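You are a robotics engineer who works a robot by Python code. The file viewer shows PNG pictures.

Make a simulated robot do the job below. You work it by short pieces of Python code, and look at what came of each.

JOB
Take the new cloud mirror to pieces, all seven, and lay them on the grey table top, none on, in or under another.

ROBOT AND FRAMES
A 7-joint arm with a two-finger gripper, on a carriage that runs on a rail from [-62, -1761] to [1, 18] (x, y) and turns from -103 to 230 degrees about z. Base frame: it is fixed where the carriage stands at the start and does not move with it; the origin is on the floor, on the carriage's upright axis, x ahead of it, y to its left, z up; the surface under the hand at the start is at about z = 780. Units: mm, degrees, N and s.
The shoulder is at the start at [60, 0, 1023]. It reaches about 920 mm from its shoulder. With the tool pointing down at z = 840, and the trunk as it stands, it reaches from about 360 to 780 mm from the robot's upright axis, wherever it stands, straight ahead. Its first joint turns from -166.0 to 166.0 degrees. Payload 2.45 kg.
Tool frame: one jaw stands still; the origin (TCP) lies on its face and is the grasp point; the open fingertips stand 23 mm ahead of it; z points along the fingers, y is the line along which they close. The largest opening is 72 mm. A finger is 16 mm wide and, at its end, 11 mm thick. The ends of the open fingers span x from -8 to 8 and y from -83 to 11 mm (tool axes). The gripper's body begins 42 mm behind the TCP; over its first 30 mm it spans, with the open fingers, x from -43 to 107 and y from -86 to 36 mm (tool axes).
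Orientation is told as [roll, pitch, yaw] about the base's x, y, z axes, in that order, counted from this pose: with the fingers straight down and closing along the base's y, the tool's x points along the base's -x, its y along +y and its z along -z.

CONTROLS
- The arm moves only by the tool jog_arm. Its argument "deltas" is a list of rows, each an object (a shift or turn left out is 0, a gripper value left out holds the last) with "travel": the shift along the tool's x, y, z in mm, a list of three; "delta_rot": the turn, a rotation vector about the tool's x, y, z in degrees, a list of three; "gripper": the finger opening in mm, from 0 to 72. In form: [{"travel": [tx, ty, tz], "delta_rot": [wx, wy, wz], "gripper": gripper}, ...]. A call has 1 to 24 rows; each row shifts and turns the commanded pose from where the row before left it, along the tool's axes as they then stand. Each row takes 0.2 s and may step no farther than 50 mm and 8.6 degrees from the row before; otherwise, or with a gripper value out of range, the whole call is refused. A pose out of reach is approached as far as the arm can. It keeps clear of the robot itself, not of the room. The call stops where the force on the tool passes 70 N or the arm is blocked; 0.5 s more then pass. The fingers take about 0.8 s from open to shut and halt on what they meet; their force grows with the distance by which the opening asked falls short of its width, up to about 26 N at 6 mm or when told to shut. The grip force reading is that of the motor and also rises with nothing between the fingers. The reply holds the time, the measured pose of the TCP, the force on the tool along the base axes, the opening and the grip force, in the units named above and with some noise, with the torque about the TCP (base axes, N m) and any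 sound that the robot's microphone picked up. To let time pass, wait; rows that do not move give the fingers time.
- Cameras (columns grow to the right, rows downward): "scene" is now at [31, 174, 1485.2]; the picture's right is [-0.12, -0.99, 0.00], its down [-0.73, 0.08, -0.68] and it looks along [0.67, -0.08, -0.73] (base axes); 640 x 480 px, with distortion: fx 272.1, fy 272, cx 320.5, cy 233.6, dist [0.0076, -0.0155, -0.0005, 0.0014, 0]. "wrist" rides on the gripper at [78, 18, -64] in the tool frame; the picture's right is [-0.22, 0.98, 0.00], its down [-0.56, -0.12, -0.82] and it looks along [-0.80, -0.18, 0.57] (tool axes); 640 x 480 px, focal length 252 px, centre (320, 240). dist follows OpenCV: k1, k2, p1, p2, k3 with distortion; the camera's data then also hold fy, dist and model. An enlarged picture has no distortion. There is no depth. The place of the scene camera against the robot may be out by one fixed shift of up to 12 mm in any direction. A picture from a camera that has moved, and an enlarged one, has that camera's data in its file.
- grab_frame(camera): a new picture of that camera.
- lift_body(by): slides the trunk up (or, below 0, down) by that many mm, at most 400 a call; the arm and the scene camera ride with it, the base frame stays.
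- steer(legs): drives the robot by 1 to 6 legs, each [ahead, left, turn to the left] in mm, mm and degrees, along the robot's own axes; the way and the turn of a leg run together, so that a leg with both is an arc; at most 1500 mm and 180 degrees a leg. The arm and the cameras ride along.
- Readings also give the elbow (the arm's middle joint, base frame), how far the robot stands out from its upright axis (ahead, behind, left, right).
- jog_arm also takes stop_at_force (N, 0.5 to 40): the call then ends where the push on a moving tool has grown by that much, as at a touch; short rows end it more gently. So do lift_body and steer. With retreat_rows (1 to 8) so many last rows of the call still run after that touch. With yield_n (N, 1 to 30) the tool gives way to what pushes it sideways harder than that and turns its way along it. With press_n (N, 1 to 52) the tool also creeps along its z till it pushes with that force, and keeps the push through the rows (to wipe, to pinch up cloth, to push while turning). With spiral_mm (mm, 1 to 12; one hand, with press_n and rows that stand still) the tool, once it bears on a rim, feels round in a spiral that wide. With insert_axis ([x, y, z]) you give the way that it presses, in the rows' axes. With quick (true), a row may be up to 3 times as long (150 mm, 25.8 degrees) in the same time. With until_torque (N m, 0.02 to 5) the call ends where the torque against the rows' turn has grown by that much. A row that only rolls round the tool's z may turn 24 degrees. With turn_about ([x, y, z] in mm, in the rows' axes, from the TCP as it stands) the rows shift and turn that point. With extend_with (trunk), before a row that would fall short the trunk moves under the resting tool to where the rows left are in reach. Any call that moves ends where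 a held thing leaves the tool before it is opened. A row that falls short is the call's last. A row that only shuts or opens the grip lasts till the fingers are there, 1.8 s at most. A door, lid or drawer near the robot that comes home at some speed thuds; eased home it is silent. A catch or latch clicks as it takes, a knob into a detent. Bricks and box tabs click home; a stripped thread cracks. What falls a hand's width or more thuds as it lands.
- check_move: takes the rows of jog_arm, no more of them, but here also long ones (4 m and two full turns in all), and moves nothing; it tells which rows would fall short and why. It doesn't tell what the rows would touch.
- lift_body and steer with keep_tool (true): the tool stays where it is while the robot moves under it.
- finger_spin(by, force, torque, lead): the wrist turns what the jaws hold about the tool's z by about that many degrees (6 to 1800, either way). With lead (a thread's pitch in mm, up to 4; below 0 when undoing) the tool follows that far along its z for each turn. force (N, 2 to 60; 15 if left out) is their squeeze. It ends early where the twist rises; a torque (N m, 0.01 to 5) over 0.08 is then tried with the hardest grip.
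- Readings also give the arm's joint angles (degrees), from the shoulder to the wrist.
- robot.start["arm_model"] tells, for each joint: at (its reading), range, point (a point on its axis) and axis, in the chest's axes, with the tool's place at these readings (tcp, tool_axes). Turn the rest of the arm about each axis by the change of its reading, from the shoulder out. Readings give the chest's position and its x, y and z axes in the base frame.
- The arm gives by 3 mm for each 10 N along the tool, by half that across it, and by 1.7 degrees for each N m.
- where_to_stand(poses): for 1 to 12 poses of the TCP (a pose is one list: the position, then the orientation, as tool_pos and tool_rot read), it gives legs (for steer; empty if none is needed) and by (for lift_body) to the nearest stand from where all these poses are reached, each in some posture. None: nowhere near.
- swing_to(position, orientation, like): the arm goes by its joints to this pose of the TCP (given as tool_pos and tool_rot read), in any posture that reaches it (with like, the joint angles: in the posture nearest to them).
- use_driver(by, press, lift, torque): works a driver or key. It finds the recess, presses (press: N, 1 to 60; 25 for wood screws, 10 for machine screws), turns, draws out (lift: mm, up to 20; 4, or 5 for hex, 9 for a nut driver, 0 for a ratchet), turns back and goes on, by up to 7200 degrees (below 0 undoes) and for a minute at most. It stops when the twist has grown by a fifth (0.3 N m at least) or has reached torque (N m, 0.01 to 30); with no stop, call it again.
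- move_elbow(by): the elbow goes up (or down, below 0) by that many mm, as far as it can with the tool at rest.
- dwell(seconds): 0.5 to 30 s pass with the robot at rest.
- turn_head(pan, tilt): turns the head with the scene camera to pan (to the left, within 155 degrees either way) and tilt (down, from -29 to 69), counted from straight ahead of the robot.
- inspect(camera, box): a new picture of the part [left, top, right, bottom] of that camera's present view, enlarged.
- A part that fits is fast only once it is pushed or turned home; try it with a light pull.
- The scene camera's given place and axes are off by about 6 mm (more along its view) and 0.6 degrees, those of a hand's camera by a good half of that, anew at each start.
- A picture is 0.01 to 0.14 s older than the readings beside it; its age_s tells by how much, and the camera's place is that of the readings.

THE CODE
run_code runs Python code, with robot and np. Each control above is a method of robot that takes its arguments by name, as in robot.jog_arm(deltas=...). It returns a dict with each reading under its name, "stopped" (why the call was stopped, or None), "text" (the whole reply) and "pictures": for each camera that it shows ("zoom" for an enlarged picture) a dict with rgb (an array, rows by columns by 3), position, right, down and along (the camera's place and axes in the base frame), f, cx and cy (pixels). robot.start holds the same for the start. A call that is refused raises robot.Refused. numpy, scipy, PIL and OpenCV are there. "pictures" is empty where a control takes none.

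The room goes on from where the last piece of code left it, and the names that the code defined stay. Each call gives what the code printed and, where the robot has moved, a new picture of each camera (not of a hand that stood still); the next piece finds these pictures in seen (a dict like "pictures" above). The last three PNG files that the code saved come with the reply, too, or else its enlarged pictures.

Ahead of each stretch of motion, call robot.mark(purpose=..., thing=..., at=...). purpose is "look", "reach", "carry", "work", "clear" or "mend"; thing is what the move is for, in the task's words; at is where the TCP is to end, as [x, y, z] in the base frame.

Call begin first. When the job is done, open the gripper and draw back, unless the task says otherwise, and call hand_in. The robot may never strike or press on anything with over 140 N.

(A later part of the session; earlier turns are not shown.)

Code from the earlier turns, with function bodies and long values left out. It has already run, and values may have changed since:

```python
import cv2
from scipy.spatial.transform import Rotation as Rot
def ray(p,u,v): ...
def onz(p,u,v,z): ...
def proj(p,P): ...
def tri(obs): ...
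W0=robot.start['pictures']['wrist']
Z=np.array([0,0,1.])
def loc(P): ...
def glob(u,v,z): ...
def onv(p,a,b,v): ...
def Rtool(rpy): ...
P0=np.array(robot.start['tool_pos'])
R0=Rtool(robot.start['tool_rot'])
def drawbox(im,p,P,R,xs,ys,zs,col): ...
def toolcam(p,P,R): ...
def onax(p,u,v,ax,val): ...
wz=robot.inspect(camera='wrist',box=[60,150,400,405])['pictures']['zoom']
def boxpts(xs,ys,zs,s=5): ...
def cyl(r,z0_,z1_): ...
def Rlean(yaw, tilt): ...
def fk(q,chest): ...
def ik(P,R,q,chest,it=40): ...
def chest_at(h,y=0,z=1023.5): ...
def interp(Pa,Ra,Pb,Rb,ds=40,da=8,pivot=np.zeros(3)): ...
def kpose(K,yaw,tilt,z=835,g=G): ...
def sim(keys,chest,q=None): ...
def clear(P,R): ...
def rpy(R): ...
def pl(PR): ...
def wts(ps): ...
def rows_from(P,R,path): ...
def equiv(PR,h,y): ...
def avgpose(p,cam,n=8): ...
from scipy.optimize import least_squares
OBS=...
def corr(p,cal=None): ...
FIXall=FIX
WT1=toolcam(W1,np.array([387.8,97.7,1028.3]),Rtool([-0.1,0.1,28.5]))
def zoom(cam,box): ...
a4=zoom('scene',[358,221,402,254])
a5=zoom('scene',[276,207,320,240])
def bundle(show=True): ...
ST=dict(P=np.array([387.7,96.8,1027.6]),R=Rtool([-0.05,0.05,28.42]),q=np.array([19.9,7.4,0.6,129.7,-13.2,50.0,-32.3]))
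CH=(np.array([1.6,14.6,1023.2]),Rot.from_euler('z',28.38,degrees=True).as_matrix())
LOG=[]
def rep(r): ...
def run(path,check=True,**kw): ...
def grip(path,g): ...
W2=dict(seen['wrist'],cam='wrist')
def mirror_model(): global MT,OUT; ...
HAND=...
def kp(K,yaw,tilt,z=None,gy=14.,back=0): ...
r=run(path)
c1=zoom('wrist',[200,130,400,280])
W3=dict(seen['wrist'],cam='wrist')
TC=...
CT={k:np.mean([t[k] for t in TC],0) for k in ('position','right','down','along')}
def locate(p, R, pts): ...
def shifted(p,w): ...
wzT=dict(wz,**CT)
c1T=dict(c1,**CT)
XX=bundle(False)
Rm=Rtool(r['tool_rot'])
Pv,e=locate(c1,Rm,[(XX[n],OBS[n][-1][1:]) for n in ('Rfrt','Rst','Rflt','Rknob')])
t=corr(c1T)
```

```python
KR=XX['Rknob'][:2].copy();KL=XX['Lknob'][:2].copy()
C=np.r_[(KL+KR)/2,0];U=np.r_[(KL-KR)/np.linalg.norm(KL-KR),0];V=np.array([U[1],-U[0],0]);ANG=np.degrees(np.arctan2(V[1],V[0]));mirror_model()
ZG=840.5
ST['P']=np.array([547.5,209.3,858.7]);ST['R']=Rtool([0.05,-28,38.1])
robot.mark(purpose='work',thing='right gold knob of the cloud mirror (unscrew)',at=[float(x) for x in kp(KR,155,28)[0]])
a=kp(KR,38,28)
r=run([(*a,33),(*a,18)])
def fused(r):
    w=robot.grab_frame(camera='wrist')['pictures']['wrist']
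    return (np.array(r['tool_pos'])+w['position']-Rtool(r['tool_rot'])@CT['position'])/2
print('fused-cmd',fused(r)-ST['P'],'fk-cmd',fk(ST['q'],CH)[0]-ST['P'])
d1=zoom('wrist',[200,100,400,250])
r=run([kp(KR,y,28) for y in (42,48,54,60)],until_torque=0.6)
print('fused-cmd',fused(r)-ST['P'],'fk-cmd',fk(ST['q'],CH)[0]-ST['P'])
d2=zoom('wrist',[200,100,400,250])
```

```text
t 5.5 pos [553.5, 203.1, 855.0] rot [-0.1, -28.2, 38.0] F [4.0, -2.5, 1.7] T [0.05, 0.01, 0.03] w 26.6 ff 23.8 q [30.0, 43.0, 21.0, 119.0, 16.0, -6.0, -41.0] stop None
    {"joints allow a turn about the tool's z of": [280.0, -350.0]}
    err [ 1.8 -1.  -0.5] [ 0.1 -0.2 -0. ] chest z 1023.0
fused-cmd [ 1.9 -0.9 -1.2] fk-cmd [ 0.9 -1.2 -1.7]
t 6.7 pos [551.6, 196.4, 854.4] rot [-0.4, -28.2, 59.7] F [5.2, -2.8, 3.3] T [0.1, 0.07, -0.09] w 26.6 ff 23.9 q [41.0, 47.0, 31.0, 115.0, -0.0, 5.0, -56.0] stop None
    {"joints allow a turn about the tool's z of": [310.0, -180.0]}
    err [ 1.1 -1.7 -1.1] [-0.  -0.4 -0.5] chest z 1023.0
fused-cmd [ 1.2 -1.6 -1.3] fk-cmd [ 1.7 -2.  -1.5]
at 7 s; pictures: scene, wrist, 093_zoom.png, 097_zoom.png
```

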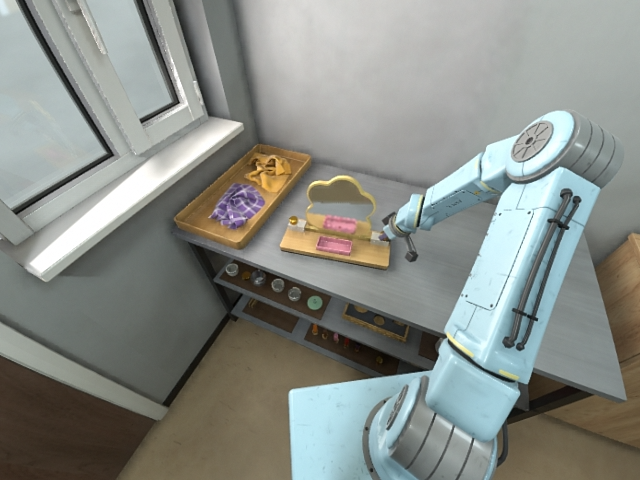

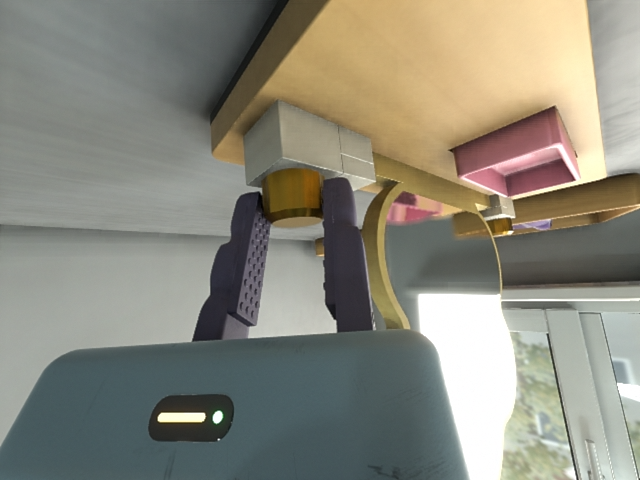

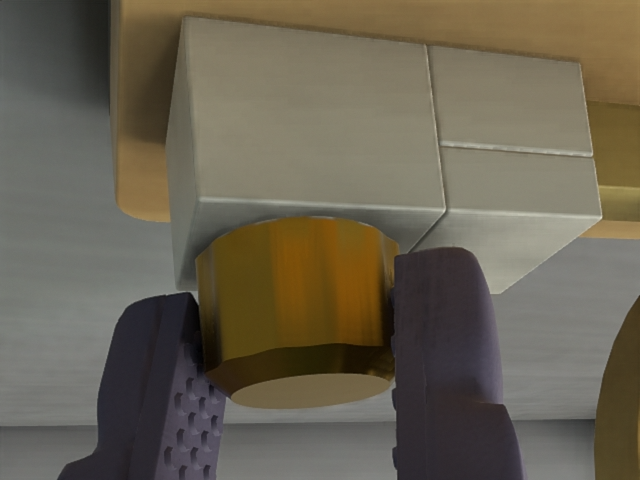

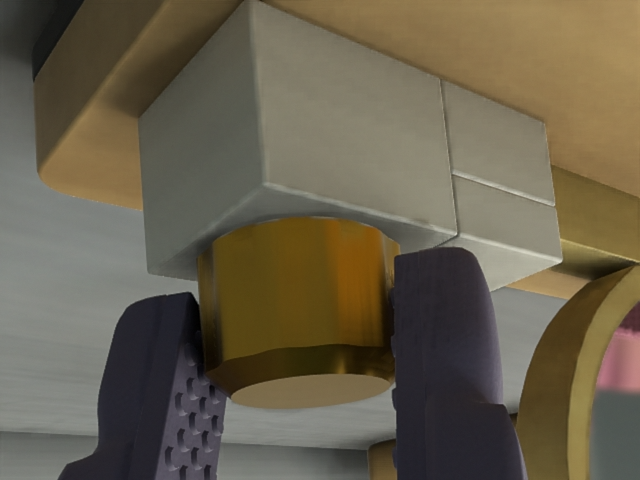

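```python
def arc(K,y0,y1,tilt,z0_,z1_,gy,g=None,step=8.4):
    n=int(np.ceil(abs(y1-y0)/step))
    return [(*kp(K,y0+(y1-y0)*i/n,tilt,z0_+(z1_-z0_)*i/n,gy),g) for i in range(1,n+1)]
r=run(arc(KR,60,155,28,ZG+0.5,ZG+1.5,13.3),until_torque=0.6)
print('fused-cmd',fused(r)-ST['P'],'fk-cmd',fk(ST['q'],CH)[0]-ST['P'])
d3=zoom('wrist',[200,100,400,250]);d4=zoom('scene',[340,190,440,265])
```

```text
t 9.5 pos [568.4, 180.4, 854.4] rot [0.1, -27.6, 154.5] F [3.4, -3.4, -3.4] T [-0.08, -0.1, -0.08] w 26.6 ff 23.5 q [44.0, 64.0, 47.0, 83.0, -48.0, 81.0, -146.0] stop None
    {"joints allow a turn about the tool's z of": [360.0, -30.0]}
    err [ 0.2 -2.2 -2.6] [-0.3 -0.3 -0.5] chest z 1023.0
fused-cmd [-0.9 -2.1 -1.7] fk-cmd [ 0.8 -2.4 -2.2]
at 9 s; pictures: scene, wrist, 102_zoom.png, 103_zoom.png
```

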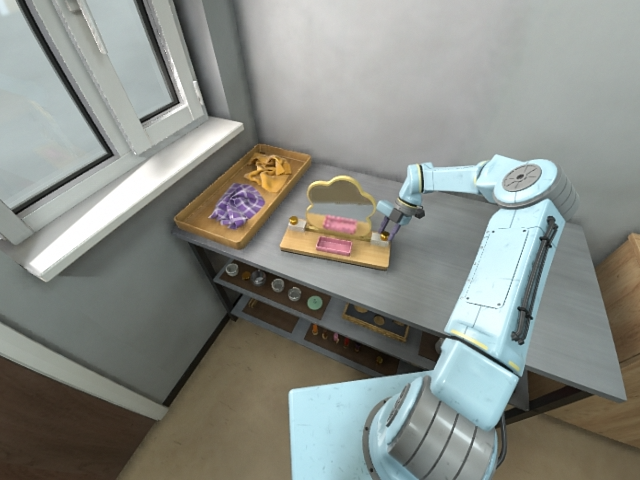

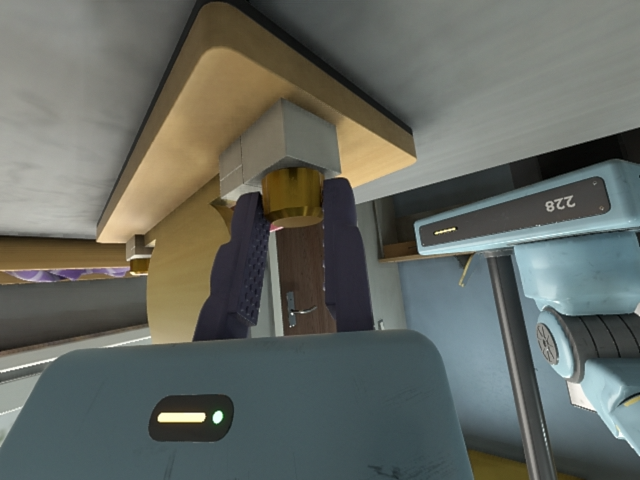

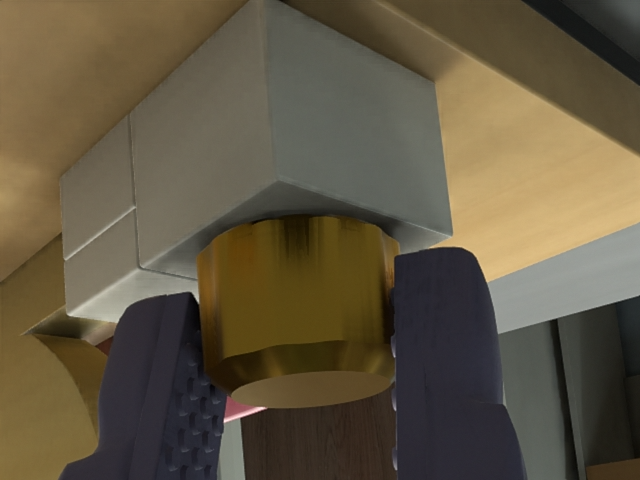

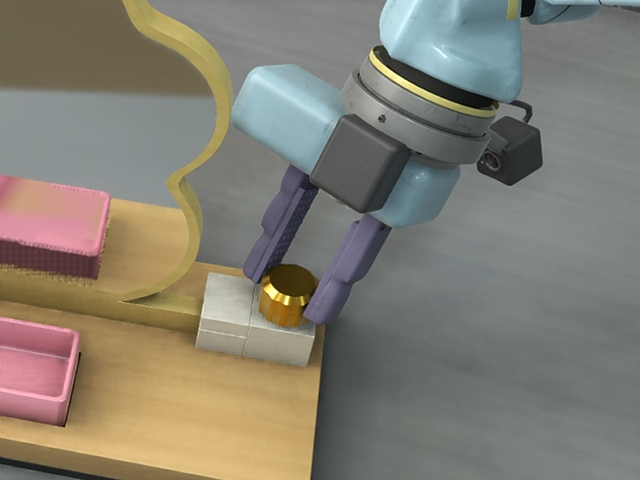

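```python
HAND['dark']=boxpts((-45,-20),(-20,17),(-42,-82));HAND['body']=boxpts((-22,22),(-84,28),(-42,-75))
print([(n,proj(corr(d4),XX[n]).round()) for n in ('Rfrb','Rflb','Rblt')])
print([(a,round(clear(*kp(KR,a,28,gy=18.5))),round(clear(*kp(KR,a,28)))) for a in (10,20,30,150,160,165,170,180)])
KRc=KR+[0.6,-0.5]
def stroke(K,ya,yb,tilt,ycur,z,rise,gy=13.3,wo=37):
    go=wo/2
    a=kp(K,ycur,tilt,z,go)
    back=arc(K,ycur,ya,tilt,z,z,go,wo)
    b=kp(K,ya,tilt,z,gy)
    c=(ST['P'],ST['R'])
    r=run([(*c,wo),(*a,wo)]+back+[(*b,wo),(*b,18)])
    if r['stopped']: return r
    return run(arc(K,ya,yb,tilt,z,z+rise,gy),until_torque=0.6)
zc=ZG+1.2
r=stroke(KRc,25,162,28,155,zc,1.5)
print('fk-cmd',fk(ST['q'],CH)[0]-ST['P'])
d3=zoom('wrist',[200,100,400,250]);d4=zoom('scene',[340,190,440,265])
```

```text
[('Rfrb', array([308., 363.])), ('Rflb', array([198., 344.])), ('Rblt', array([210., 269.]))]
[(10, 8, 12), (20, 9, 13), (30, 13, 16), (150, 39, 38), (160, 31, 31), (165, 27, 27), (170, 22, 22), (180, 11, 11)]
t 14.8 pos [554.0, 206.5, 854.4] rot [-0.1, -28.2, 25.0] F [0.6, -1.1, 1.2] T [0.05, 0.01, 0.01] w 27.4 ff 23.6 q [21.0, 41.0, 12.0, 119.0, 24.0, -10.0, -30.0] stop None
    {"joints allow a turn about the tool's z of": [260.0, -350.0]}
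    err [-0.4  0.3 -2.3] [ 0.  -0.2 -0. ] chest z 1023.0
t 18.6 pos [569.8, 181.7, 854.0] rot [0.2, -28.1, 162.0] F [-5.3, 0.7, -2.4] T [-0.13, 0.15, 0.08] w 26.8 ff 23.8 q [43.0, 65.0, 47.0, 81.0, -51.0, 86.0, -154.0] stop None
    {"joints allow a turn about the tool's z of": [360.0, -20.0]}
    err [-0.9 -0.7 -4.2] [-0.1  0.1  0.1] chest z 1023.8
fk-cmd [-0.8 -0.7 -4.1]
at 19 s; pictures: scene, wrist, 109_zoom.png, 110_zoom.png
```

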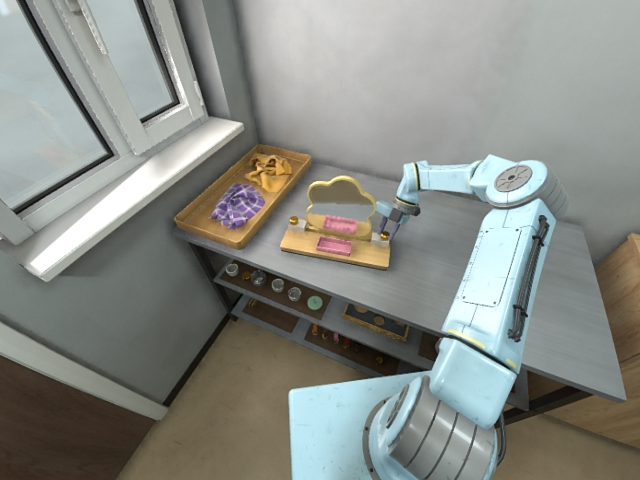

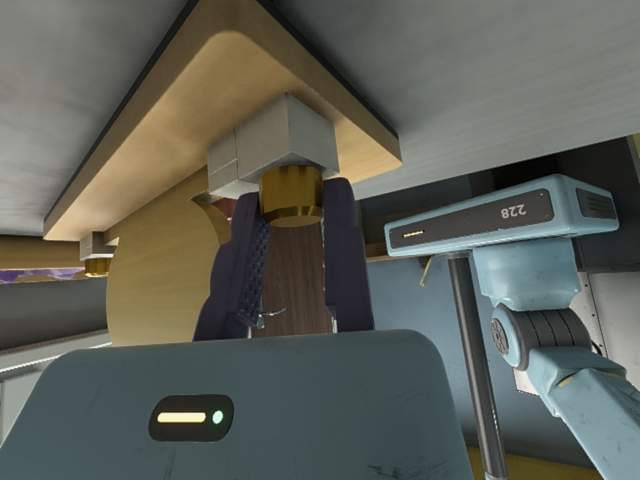

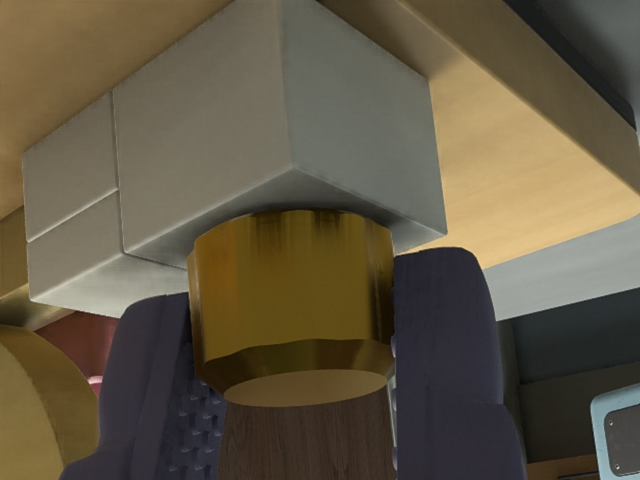

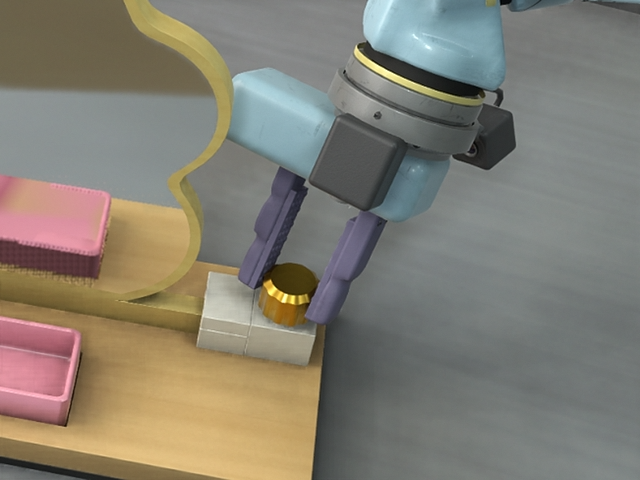

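```python
ZT=828.7
def knob_in_tool(p,R,pts,K):
    Pv,e=locate(p,R,pts)
    # where the knob's axis crosses tool z = 17
    o=R.T@(np.r_[K,0]-Pv);d=R.T@Z;s=(17-o[2])/d[2]
    print('tcp',Pv,'res',e,'axis',o+s*d,'at z',round(s,1));return Pv
cs=[glob(-166.2,15.5,ZT),glob(-166.2,-15.5,ZT),glob(-134.7,15.5,ZT),glob(-111,15.5,ZT)]
knob_in_tool(d3,Rtool([0.1,-27.6,154.5]),list(zip(cs,[(277,180),(452,235),(139,268),(68,317)])),KR)
knob_in_tool(d3,Rtool([0.2,-28.1,162]),list(zip(cs,[(295,167),(446,235),(124,252),(31,302)])),KR)
cf=[glob(-166.2,-15.5,ZT),glob(-134.7,-15.5,ZT),glob(-111,-15.5,ZT),glob(-111,-15.5,ZT-23)]
knob_in_tool(d1,Rtool([-0.1,-28.2,38]),list(zip(cf,[(199,199),(445,211),(602,218),(580,63)])),KR)
knob_in_tool(d2,Rtool([-0.4,-28.2,59.7]),list(zip(cf,[(266,184),(458,236),(563,262),(545,121)])),KR)
for l in LOG: print(l['tool_pos'],fk(np.array(l['joint angles']),CH)[0],l['chest position'])
```

```text
tcp [567.4 184.  855.3] res [ 0.2 -1.1 -0.4  1.8  1.1  0.4 -1.  -0.9] axis [  1.3 -12.3  17. ] at z 839.6
tcp [566.9 185.  855.5] res [ 0.  -0.7 -0.2  1.   0.6  1.  -0.5 -1.1] axis [  4.2 -12.3  17. ] at z 838.5
tcp [553.4 203.5 855. ] res [-0.7  0.   0.9 -0.7  0.  -0.6 -0.1  1.5] axis [  1.1 -12.4  17. ] at z 839.5
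tcp [552.6 198.3 854.8] res [-1.2 -0.2  0.6 -2.2  0.5 -1.1  0.5  3.9] axis [  1.4 -12.1  17. ] at z 839.2
[520.4, 189.4, 922.0] [521.5 188.3 922.8] [1.4, 14.5, 1023.0]
[547.8, 208.7, 859.2] [547.8 209.  858.1] [1.8, 14.6, 1023.0]
[553.5, 203.1, 855.0] [552.6 202.9 853.8] [1.7, 14.3, 1023.0]
[551.6, 196.4, 854.4] [552.2 196.1 854. ] [1.8, 14.4, 1023.0]
[568.4, 180.4, 854.4] [569.  180.2 854.8] [1.9, 14.5, 1023.0]
[554.0, 206.5, 854.4] [554.7 206.4 854.5] [1.6, 14.6, 1023.0]
[569.8, 181.7, 854.0] [569.8 181.7 854.1] [1.3, 15.4, 1023.8]
at 19 s; pictures: none, as the robot has not moved
```

```python
def shift_of(pa,pb,u,v,h=28,s=25):
    A=cv2.cvtColor(pa['rgb'],cv2.COLOR_RGB2GRAY).astype(np.float32);B=cv2.cvtColor(pb['rgb'],cv2.COLOR_RGB2GRAY).astype(np.float32)
    m=cv2.matchTemplate(B[v-h-s:v+h+s+1,u-h-s:u+h+s+1],A[v-h:v+h+1,u-h:u+h+1],cv2.TM_CCOEFF_NORMED)
    j,i=np.unravel_index(m.argmax(),m.shape);return i-s,j-s,m.max()
def moved(pa,pb,u,v,z):
    du,dv,q=shift_of(pa,pb,u,v);return onz(corr(pb),u+du,v+dv,z)-onz(corr(pa),u,v,z),round(float(q),2)
e4=zoom('scene',[358,221,402,254]);e5=zoom('scene',[276,207,320,240])
print(e4['position'],a4['position'])
print(moved(a4,e4,430,365,805.6),moved(a4,e4,189,326,805.6),moved(a5,e5,193,327,805.6),moved(a5,e5,408,362,805.6))
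```

```text
[ -54.5  182.9 1485.9] [ -54.4  182.9 1485.2]
(array([-2.3, -0.7,  0. ]), 0.96) (array([-1.4, -0.8,  0. ]), 0.98) (array([-0.3, -0.5,  0. ]), 0.98) (array([-0.6, -0.6,  0. ]), 1.0)
at 19 s; pictures: 112_zoom.png, 113_zoom.png
```

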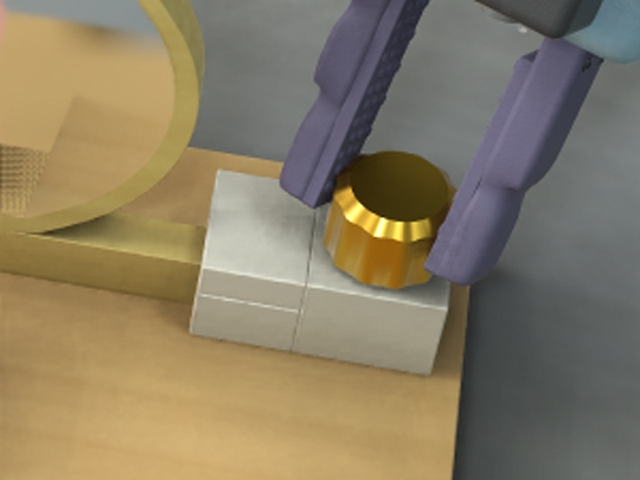

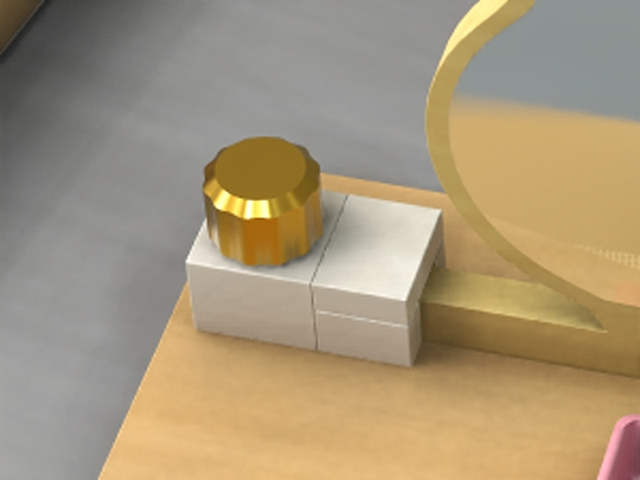

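```python
def chest_now(r): return (np.r_[CH[0][:2],r['chest position'][2]+0.2],CH[1])
def sync(r):
    w=robot.grab_frame(camera='wrist')['pictures']['wrist']
    pf,Rf=fk(np.array(r['joint angles']),chest_now(r))[:2]
    Mw=np.array([w[k] for k in ('right','down','along')]).T;Mc=np.array([CT[k] for k in ('right','down','along')]).T
    R=Rot.from_matrix([Rtool(r['tool_rot']),Mw@Mc.T,Rf]).mean().as_matrix()
    ST['P']=(np.array(r['tool_pos'])+w['position']-R@CT['position']+pf)/3;ST['R']=R;ST['q']=np.array(r['joint angles'])
def rep(r):
    print('t',r['time'],'pos',r['tool_pos'],'rot',r['tool_rot'],'F',r['force'],'T',r['torque'],'w',r['grip_width'],'ff',r['finger_force'],'q',np.round(r['joint angles']).astype(int).tolist(),'stop',r['stopped'])
    known={'stopped','text','time','tool_pos','tool_rot','force','torque','grip_width','finger_force','joint angles','elbow','trunk travel left (down, up)','robot x, y, heading','stands out','chest position','chest axes','head pan, tilt','pictures',"joints allow a turn about the tool's z of"}
    ex={k:v for k,v in r.items() if k not in known}
    if ex: print('   ',ex)
def run(path,check=True,**kw):
    for i in range(0,len(path),24):
        seg=path[i:i+24]
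        rows=rows_from(ST['P'],ST['R'],seg)
        for d in rows:
            a=np.linalg.norm(d['delta_rot'])
            if 8.58<a<10: d['delta_rot']=[x*8.55/a for x in d['delta_rot']]
        if check:
            c=robot.check_move(deltas=rows)['text']
            if 'every row is in reach' not in c: raise RuntimeError(c)
        r=robot.jog_arm(deltas=rows,**kw);rep(r);LOG.append(r);sync(r)
        print('    at',ST['P'],'err',ST['P']-seg[-1][0],Rot.from_matrix(ST['R']@seg[-1][1].T).as_rotvec(degrees=True),'chest z',r['chest position'][2])
        if r['stopped']: break
    return r
sync(LOG[-1])
KRc=np.array([568,197.]);zc=840.8
r=stroke(KRc,42,172,28,162,zc,1.3,gy=13.7)
d3=zoom('wrist',[200,100,400,250]);e4=zoom('scene',[358,221,402,254])
```

```text
t 23.7 pos [554.0, 205.0, 857.7] rot [-0.1, -28.5, 41.9] F [-0.3, 1.9, 0.1] T [0.08, 0.02, 0.0] w 27.1 ff 23.7 q [32, 43, 23, 118, 10, -4, -40] stop None
    at [554.5 204.6 858. ] err [1.6 2.8 2.1] [ 0.3 -0.4 -0. ] chest z 1023.8
t 27.3 pos [571.9, 182.5, 858.5] rot [0.0, -28.4, 171.7] F [-7.9, 0.3, 4.5] T [0.19, 0.07, 0.09] w 27.0 ff 23.4 q [40, 66, 46, 78, -56, 93, -164] stop None
    at [572.2 182.2 858.9] err [-1.8 -0.1  1.7] [-0.   0.4 -0.3] chest z 1024.3
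at 27 s; pictures: scene, wrist, 121_zoom.png, 122_zoom.png
```

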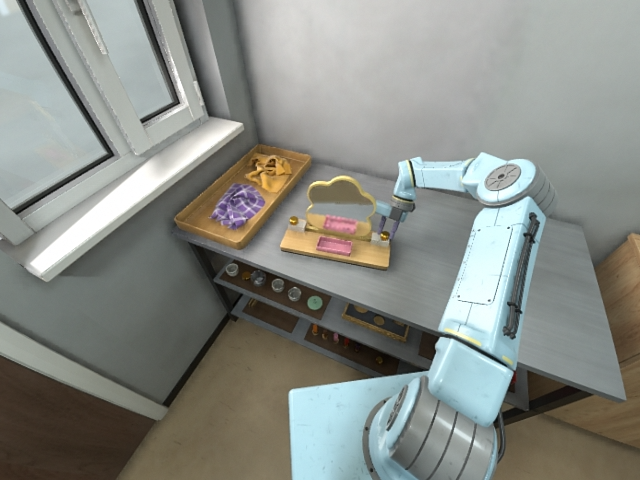

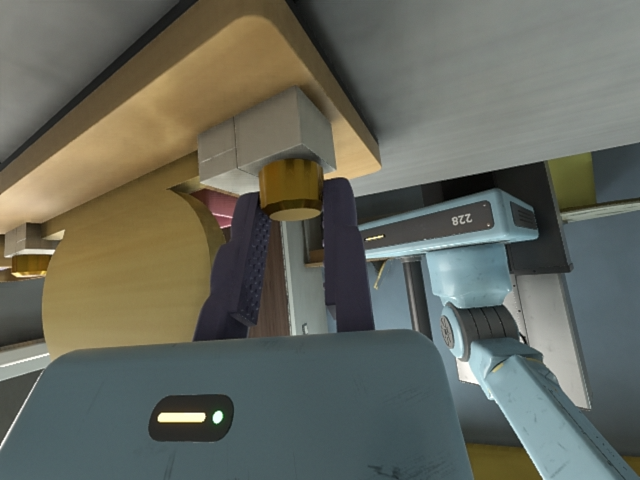

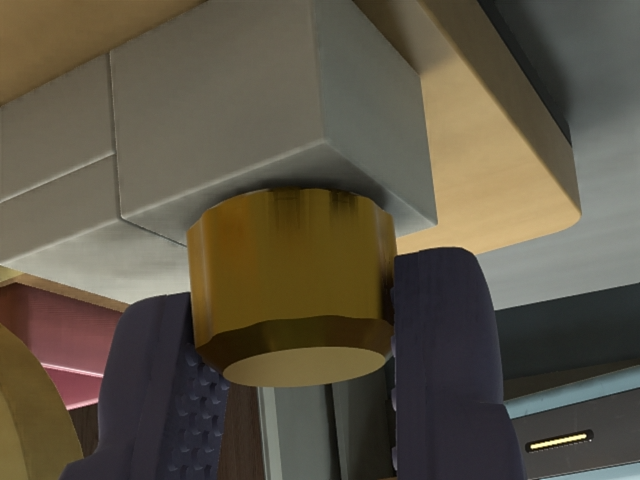

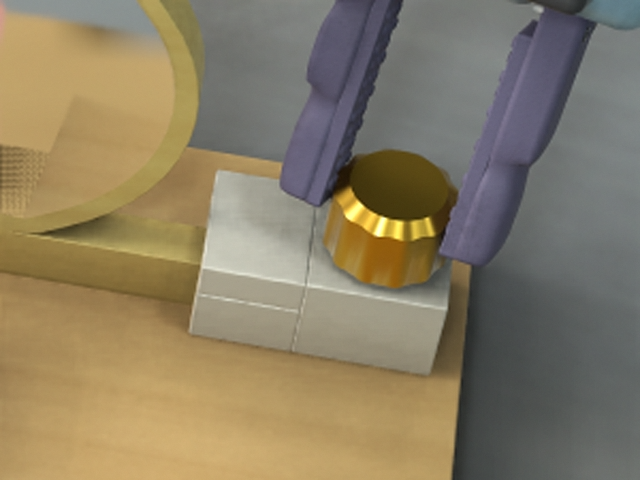

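```python
def measured(r):
    w=robot.grab_frame(camera='wrist')['pictures']['wrist']
    pf,Rf=fk(np.array(r['joint angles']),chest_now(r))[:2]
    Mw=np.array([w[k] for k in ('right','down','along')]).T;Mc=np.array([CT[k] for k in ('right','down','along')]).T
    R=Rot.from_matrix([Rtool(r['tool_rot']),Mw@Mc.T,Rf]).mean().as_matrix()
    return (np.array(r['tool_pos'])+w['position']-R@CT['position']+pf)/3,R
def run(path,check=True,gain=0.25,**kw):
    for i in range(0,len(path),24):
        seg=path[i:i+24]
        rows=rows_from(ST['P'],ST['R'],seg)
        for d in rows:
            a=np.linalg.norm(d['delta_rot'])
            if 8.58<a<10: d['delta_rot']=[x*8.55/a for x in d['delta_rot']]
        if check:
            c=robot.check_move(deltas=rows)['text']
            if 'every row is in reach' not in c: raise RuntimeError(c)
        r=robot.jog_arm(deltas=rows,**kw);rep(r);LOG.append(r)
        Pm,Rm=measured(r);ST['Pm'],ST['Rm'],ST['q']=Pm,Rm,np.array(r['joint angles'])
        Pu=Pm-Rm@(np.array([.15,.15,.3])*(Rm.T@np.array(r['force'])))
        e=Pu-seg[-1][0];er=Rot.from_matrix(Rm@seg[-1][1].T).as_rotvec()
        print('    at',Pm,'err',e,np.degrees(er),'chest z',r['chest position'][2])
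        if r['stopped'] or np.linalg.norm(e)>6:
            ST['P'],ST['R']=Pu,Rm;break
        ST['P']=seg[-1][0]+gain*e;ST['R']=Rot.from_rotvec(gain*er).as_matrix()@seg[-1][1]
    return r
ST['P']=ST['P']+[1.1,-1.5,-1.3]
def stroke(K,ya,yb,tilt,ycur,z,rise,gy=13.7,wo=37):
    go=wo/2
    a=kp(K,ycur,tilt,z,go)
    back=arc(K,ycur,ya,tilt,z,z,go,wo)
    b=kp(K,ya,tilt,z,gy)
    c=(ST['P'],ST['R'])
    r=run([(*c,wo),(*a,wo)]+back+[(*b,wo),(*b,18)],gain=0)
    if r['stopped']: return r
    return run(arc(K,ya,yb,tilt,z,z+rise,gy),until_torque=0.6)
zc=841.3
for i in range(2):
    r=stroke(KRc,23,172,28,172,zc,1.7);zc+=0.55
    if r['stopped'] or r['force'][2]>-1.5: break
d3=zoom('wrist',[200,100,400,250]);e4=zoom('scene',[358,221,402,254])
```

```text
t 33.0 pos [555.6, 207.1, 854.7] rot [0.0, -28.1, 23.1] F [1.2, -0.1, -1.2] T [0.0, 0.03, -0.04] w 27.8 ff 24.5 q [19, 41, 10, 119, 24, -10, -28] stop None
    at [555.8 206.7 855. ] err [ 0.2  0.2 -0.9] [ 0.  -0.1  0.1] chest z 1025.1
t 37.0 pos [574.7, 181.6, 855.3] rot [0.1, -28.1, 172.2] F [-6.5, 1.2, -3.5] T [-0.04, 0.03, 0.06] w 27.3 ff 24.5 q [41, 66, 47, 78, -57, 93, -164] stop None
    at [573.9 181.8 855.8] err [ 1.3 -0.7 -0.9] [-0.   0.1  0.3] chest z 1025.1
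t 42.7 pos [556.5, 206.6, 855.6] rot [-0.5, -28.5, 23.2] F [0.7, -0.9, -0.8] T [0.03, 0.0, -0.01] w 27.3 ff 22.2 q [19, 41, 10, 119, 23, -10, -26] stop None
    at [557.  206.4 856.8] err [ 1.5 -0.   0.1] [-0.2 -0.6  0. ] chest z 1025.1
t 46.7 pos [573.5, 182.2, 856.4] rot [0.1, -27.7, 172.1] F [-0.8, -1.0, -2.7] T [0.0, -0.03, 0.0] w 27.3 ff 22.7 q [41, 66, 48, 78, -58, 92, -163] stop None
    at [573.3 181.6 857.5] err [-0.4 -0.6 -0.3] [-0.1 -0.2  0.1] chest z 1025.1
at 47 s; pictures: scene, wrist, 136_zoom.png, 137_zoom.png
```

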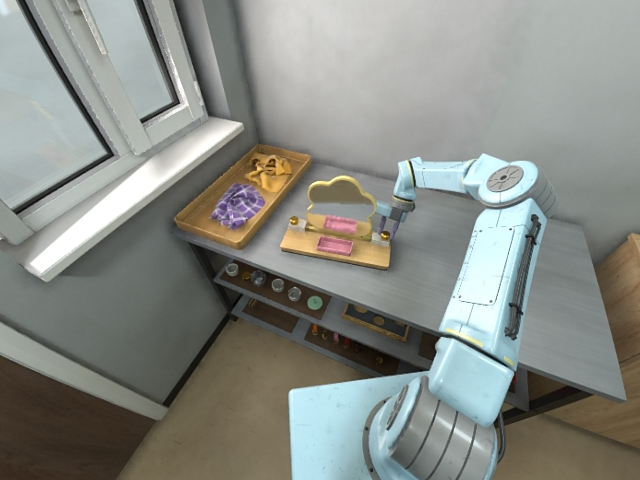

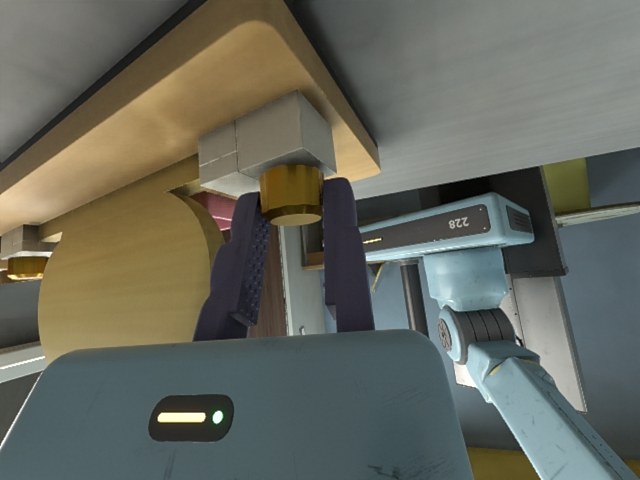

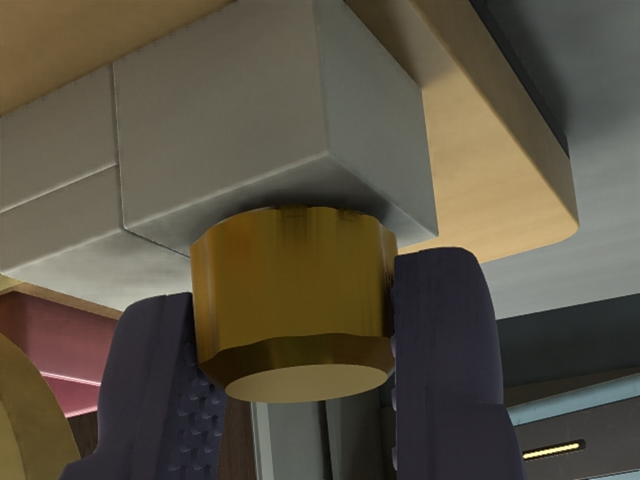

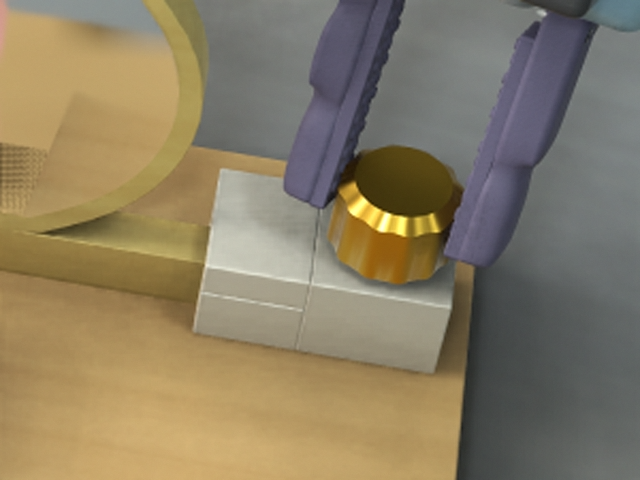

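```python
totR=117+137+130+149*2
for i in range(3):
    r=stroke(KRc,23,172,28,172,zc,1.7);zc+=0.45;totR+=149
    if r['stopped'] or r['force'][2]>-1.5: break
print(totR)
d3=zoom('wrist',[200,100,400,250]);e4=zoom('scene',[358,221,402,254])
```

```text
t 52.2 pos [556.8, 205.9, 857.1] rot [-0.2, -28.4, 23.3] F [0.2, -1.0, 0.0] T [0.0, -0.02, -0.01] w 26.9 ff 22.5 q [18, 41, 9, 119, 19, -9, -22] stop None
    at [556.4 206.4 857.7] err [1.  0.1 0.3] [-0.1 -0.4  0.2] chest z 1025.2
t 56.2 pos [573.5, 183.0, 857.4] rot [0.2, -27.9, 172.2] F [-4.2, -1.2, -0.9] T [-0.16, 0.14, 0.04] w 26.9 ff 23.2 q [41, 66, 48, 78, -58, 93, -163] stop None
    at [573. 182. 858.] err [-0.2 -0.2 -0.6] [-0.2 -0.1  0.3] chest z 1024.7
831
at 56 s; pictures: scene, wrist, 145_zoom.png, 146_zoom.png
```

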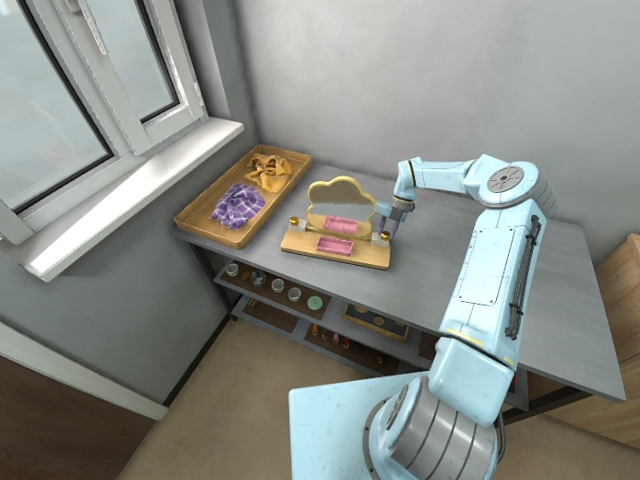

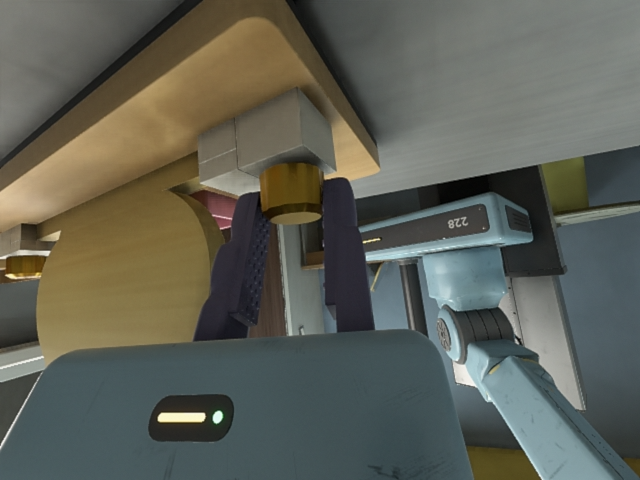

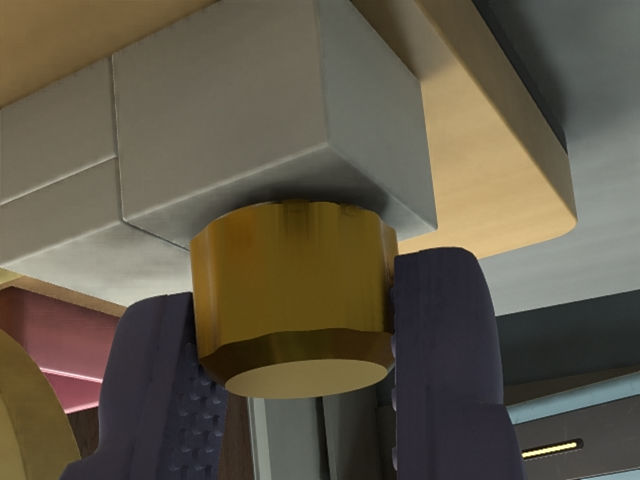

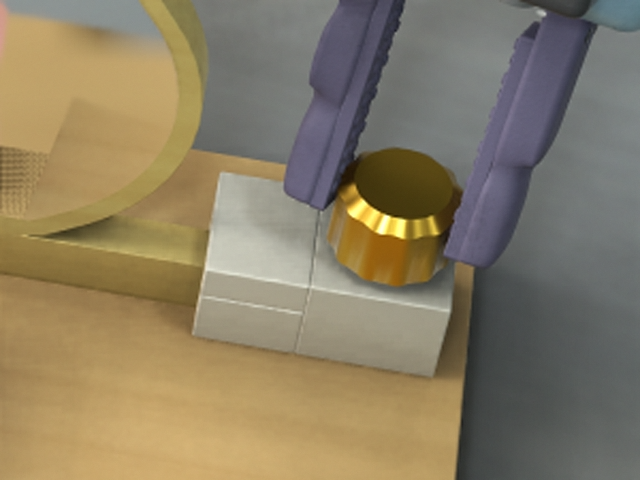

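```python
r=run([(ST['P']+[-0.4,0,1.5],ST['R'])],gain=0)
```

```text
t 56.6 pos [573.5, 183.0, 857.5] rot [0.2, -27.8, 172.1] F [-2.5, 0.9, -7.6] T [-0.13, 0.08, 0.07] w 26.9 ff 22.8 q [41, 66, 48, 78, -58, 93, -163] stop None
    at [572.8 182.  857.9] err [ 0.2 -0.4 -0.4] [-0.2 -0.2  0.2] chest z 1024.5
at 57 s; pictures: scene, wrist
```

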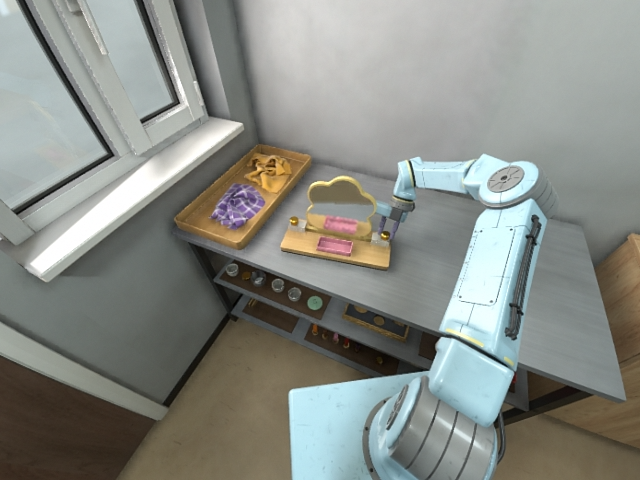

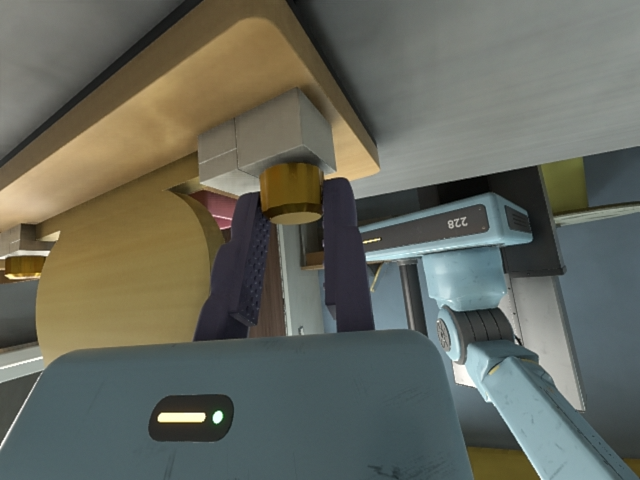

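```python
zc-=0.4
for i in range(4):
    r=stroke(KRc,23,172,28,172,zc,2.1);zc+=0.5;totR+=149
    if r['stopped'] or r['force'][2]>-1.5: break
print(totR)
d3=zoom('wrist',[200,100,400,250]);e4=zoom('scene',[358,221,402,254])
```

```text
t 62.3 pos [554.9, 206.2, 856.4] rot [-0.1, -28.3, 23.2] F [-1.6, 2.6, 0.8] T [0.08, 0.03, 0.04] w 27.4 ff 24.4 q [18, 41, 9, 119, 18, -10, -22] stop None
    at [555.3 205.9 856.6] err [ 0.3 -0.9 -1.1] [ 0.  -0.3  0.1] chest z 1023.1
t 66.6 pos [573.1, 181.7, 859.1] rot [0.3, -27.8, 171.9] F [-2.8, -2.0, -4.1] T [-0.07, 0.02, 0.03] w 27.4 ff 24.7 q [42, 66, 49, 78, -59, 93, -162] stop None
    at [573.1 180.9 859.2] err [-0.2 -1.2  0.8] [-0.2 -0.1  0. ] chest z 1025.6
t 72.5 pos [555.5, 206.1, 857.4] rot [0.1, -28.4, 23.1] F [0.9, -1.2, 0.4] T [0.04, -0.02, -0.02] w 27.4 ff 23.2 q [18, 41, 9, 119, 16, -9, -19] stop None
    at [555.6 205.7 858.2] err [ 0.2 -0.6  0.2] [ 0.2 -0.2  0. ] chest z 1025.4
t 76.5 pos [571.7, 182.4, 858.4] rot [0.2, -28.0, 171.8] F [-4.1, -1.4, -1.5] T [-0.19, 0.15, 0.02] w 27.4 ff 23.1 q [42, 66, 49, 78, -59, 93, -162] stop None
    at [572.4 181.5 859. ] err [-0.8 -0.7 -0.4] [-0.1  0.  -0.2] chest z 1025.5
t 82.6 pos [554.2, 205.6, 857.7] rot [0.0, -28.6, 22.5] F [1.2, -2.9, -0.7] T [-0.01, 0.0, -0.06] w 26.9 ff 22.6 q [18, 41, 8, 119, 17, -10, -20] stop None
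    at [555.  205.2 858.9] err [-0.6 -0.8  0.7] [ 0.2 -0.4 -0.4] chest z 1025.4
t 86.6 pos [572.2, 181.9, 860.0] rot [0.3, -27.6, 171.9] F [-0.3, -2.7, -3.6] T [-0.13, 0.09, 0.02] w 26.9 ff 22.5 q [42, 66, 50, 78, -59, 93, -162] stop None
    at [571.9 181.4 860.4] err [-1.9 -0.5  0.8] [-0.2 -0.3  0.1] chest z 1025.6
t 92.1 pos [555.7, 206.2, 857.8] rot [-0.3, -28.4, 23.1] F [1.0, -1.5, -0.5] T [-0.05, 0.0, -0.03] w 27.1 ff 24.4 q [17, 41, 8, 119, 16, -10, -19] stop None
    at [555.4 206.1 858.6] err [-0.1 -0.2 -0.2] [-0.1 -0.4 -0. ] chest z 1025.5
t 96.1 pos [572.8, 182.7, 859.9] rot [0.0, -28.0, 172.2] F [-1.8, 0.3, -4.3] T [-0.14, 0.11, 0.02] w 26.8 ff 23.7 q [42, 67, 50, 78, -60, 94, -162] stop None
    at [572.7 181.8 859.6] err [-0.7 -0.7 -0.2] [0.  0.  0.2] chest z 1025.5
1427
at 96 s; pictures: scene, wrist, 176_zoom.png, 177_zoom.png
```

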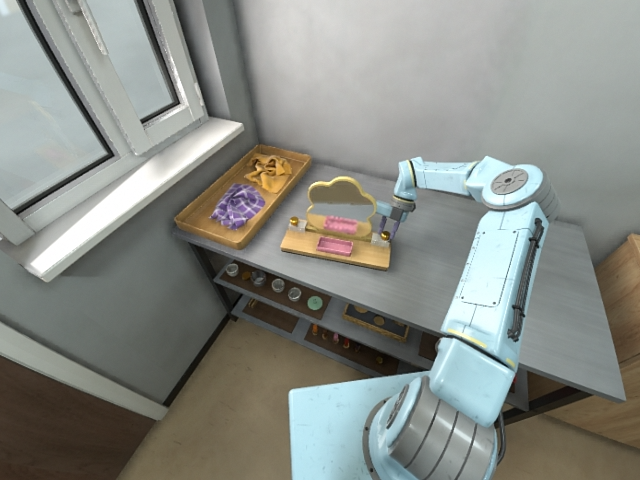

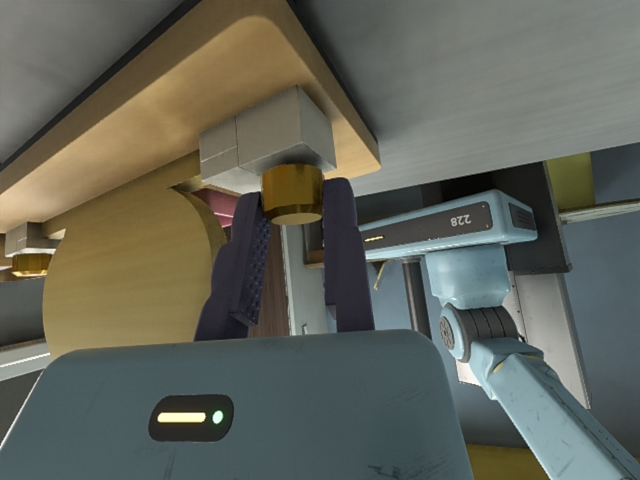

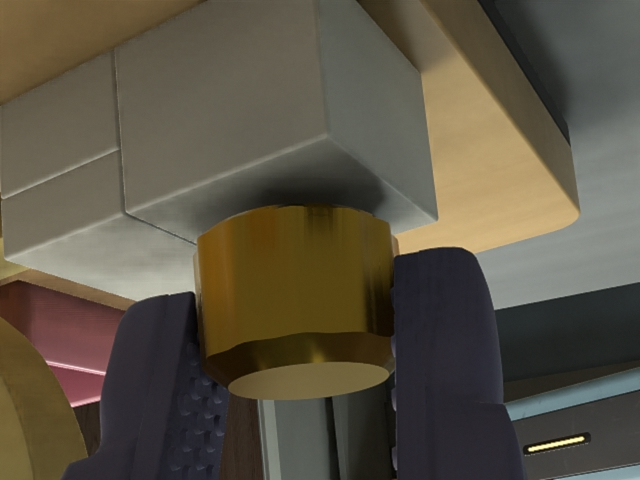

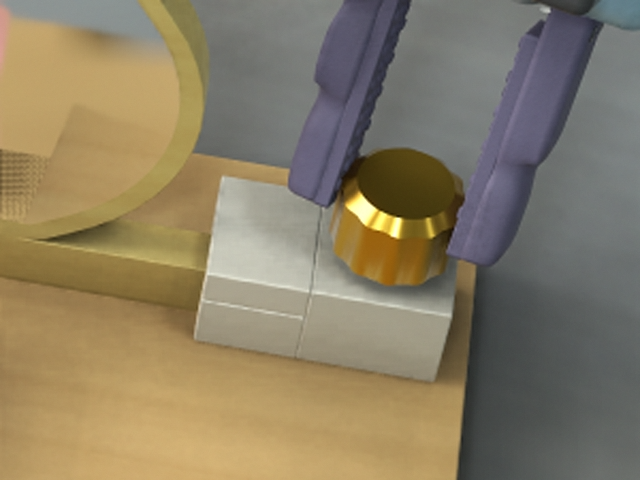

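```python
KRc=np.array([567.7,196.6])
for i in range(4):
    r=stroke(KRc,23,172,28,172,zc,2.1);zc+=0.45;totR+=149
    if r['stopped'] or r['force'][2]>-1.2: break
print(totR)
d3=zoom('wrist',[200,100,400,250]);e4=zoom('scene',[358,221,402,254])
```

```text
t 101.8 pos [554.9, 205.6, 858.5] rot [0.1, -28.2, 22.8] F [-1.1, 0.3, 0.1] T [-0.01, 0.01, 0.02] w 27.3 ff 25.2 q [18, 41, 8, 119, 14, -9, -16] stop None
    at [555.7 205.5 858.6] err [ 0.9 -0.6 -0.9] [ 0.2 -0.2 -0.2] chest z 1026.6
t 105.8 pos [572.9, 181.2, 860.9] rot [-0.1, -28.0, 172.2] F [-2.6, -0.6, -0.4] T [-0.05, 0.03, 0.03] w 27.3 ff 25.1 q [43, 67, 51, 78, -61, 94, -162] stop None
    at [572.4 181.3 860.8] err [-0.8 -0.6 -0.5] [0.1 0.  0.1] chest z 1026.6
1576
at 106 s; pictures: scene, wrist, 185_zoom.png, 186_zoom.png
```

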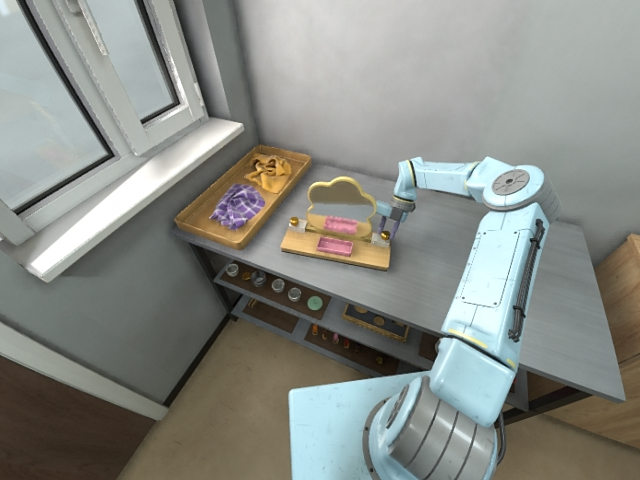

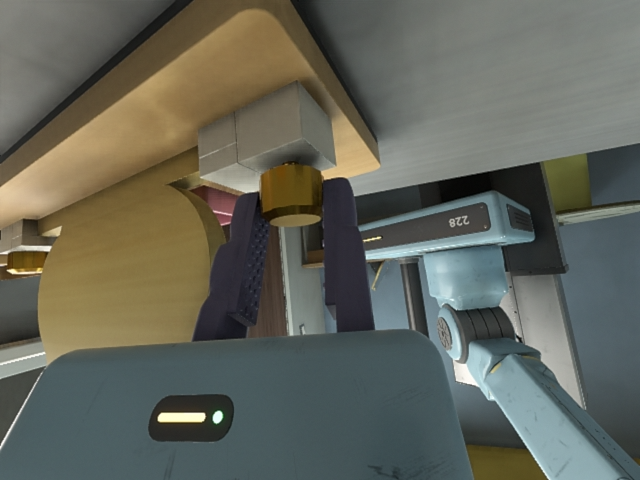

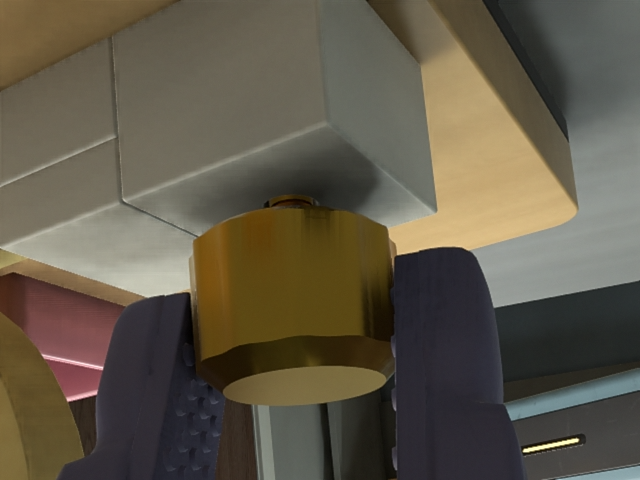

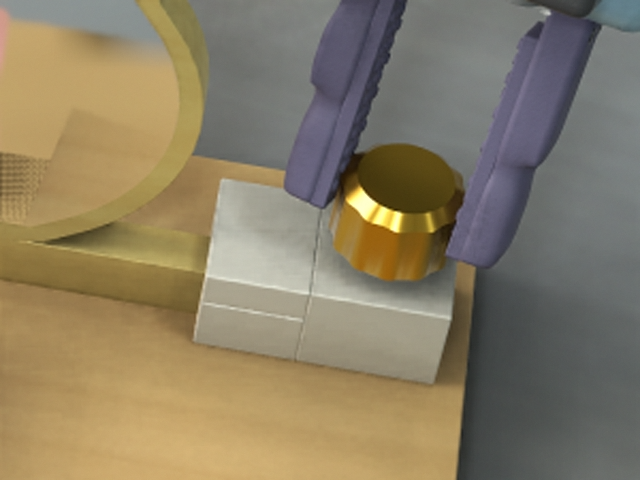

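```python
def line(d,ds=10,g=None):
    d=np.array(d,float);n=int(np.ceil(np.linalg.norm(d)/ds))
    return [(ST['P']+d*i/n,ST['R'],g) for i in range(1,n+1)]
path=line([-0.4,0,38],10);print([round(clear(p[0],p[1])) for p in path])
robot.mark(purpose='carry',thing='right gold knob (thumb screw) of the cloud mirror',at=[600,90,815])
r=run(path,stop_at_force=7)
d3=zoom('wrist',[190,60,410,225]);e4=zoom('scene',[352,207,412,252])
```

```text
[18, 17, 16, 15]
t 107.8 pos [572.3, 182.0, 898.3] rot [-0.1, -28.0, 172.0] F [-0.1, -0.6, -1.0] T [-0.04, -0.02, -0.03] w 27.3 ff 24.4 q [43, 64, 52, 78, -60, 98, -164] stop None
    at [572.6 181.1 898.8] err [-0.4 -0.6 -0.4] [ 0.1 -0.1 -0.1] chest z 1026.6
at 108 s; pictures: scene, wrist, 191_zoom.png, 192_zoom.png
```

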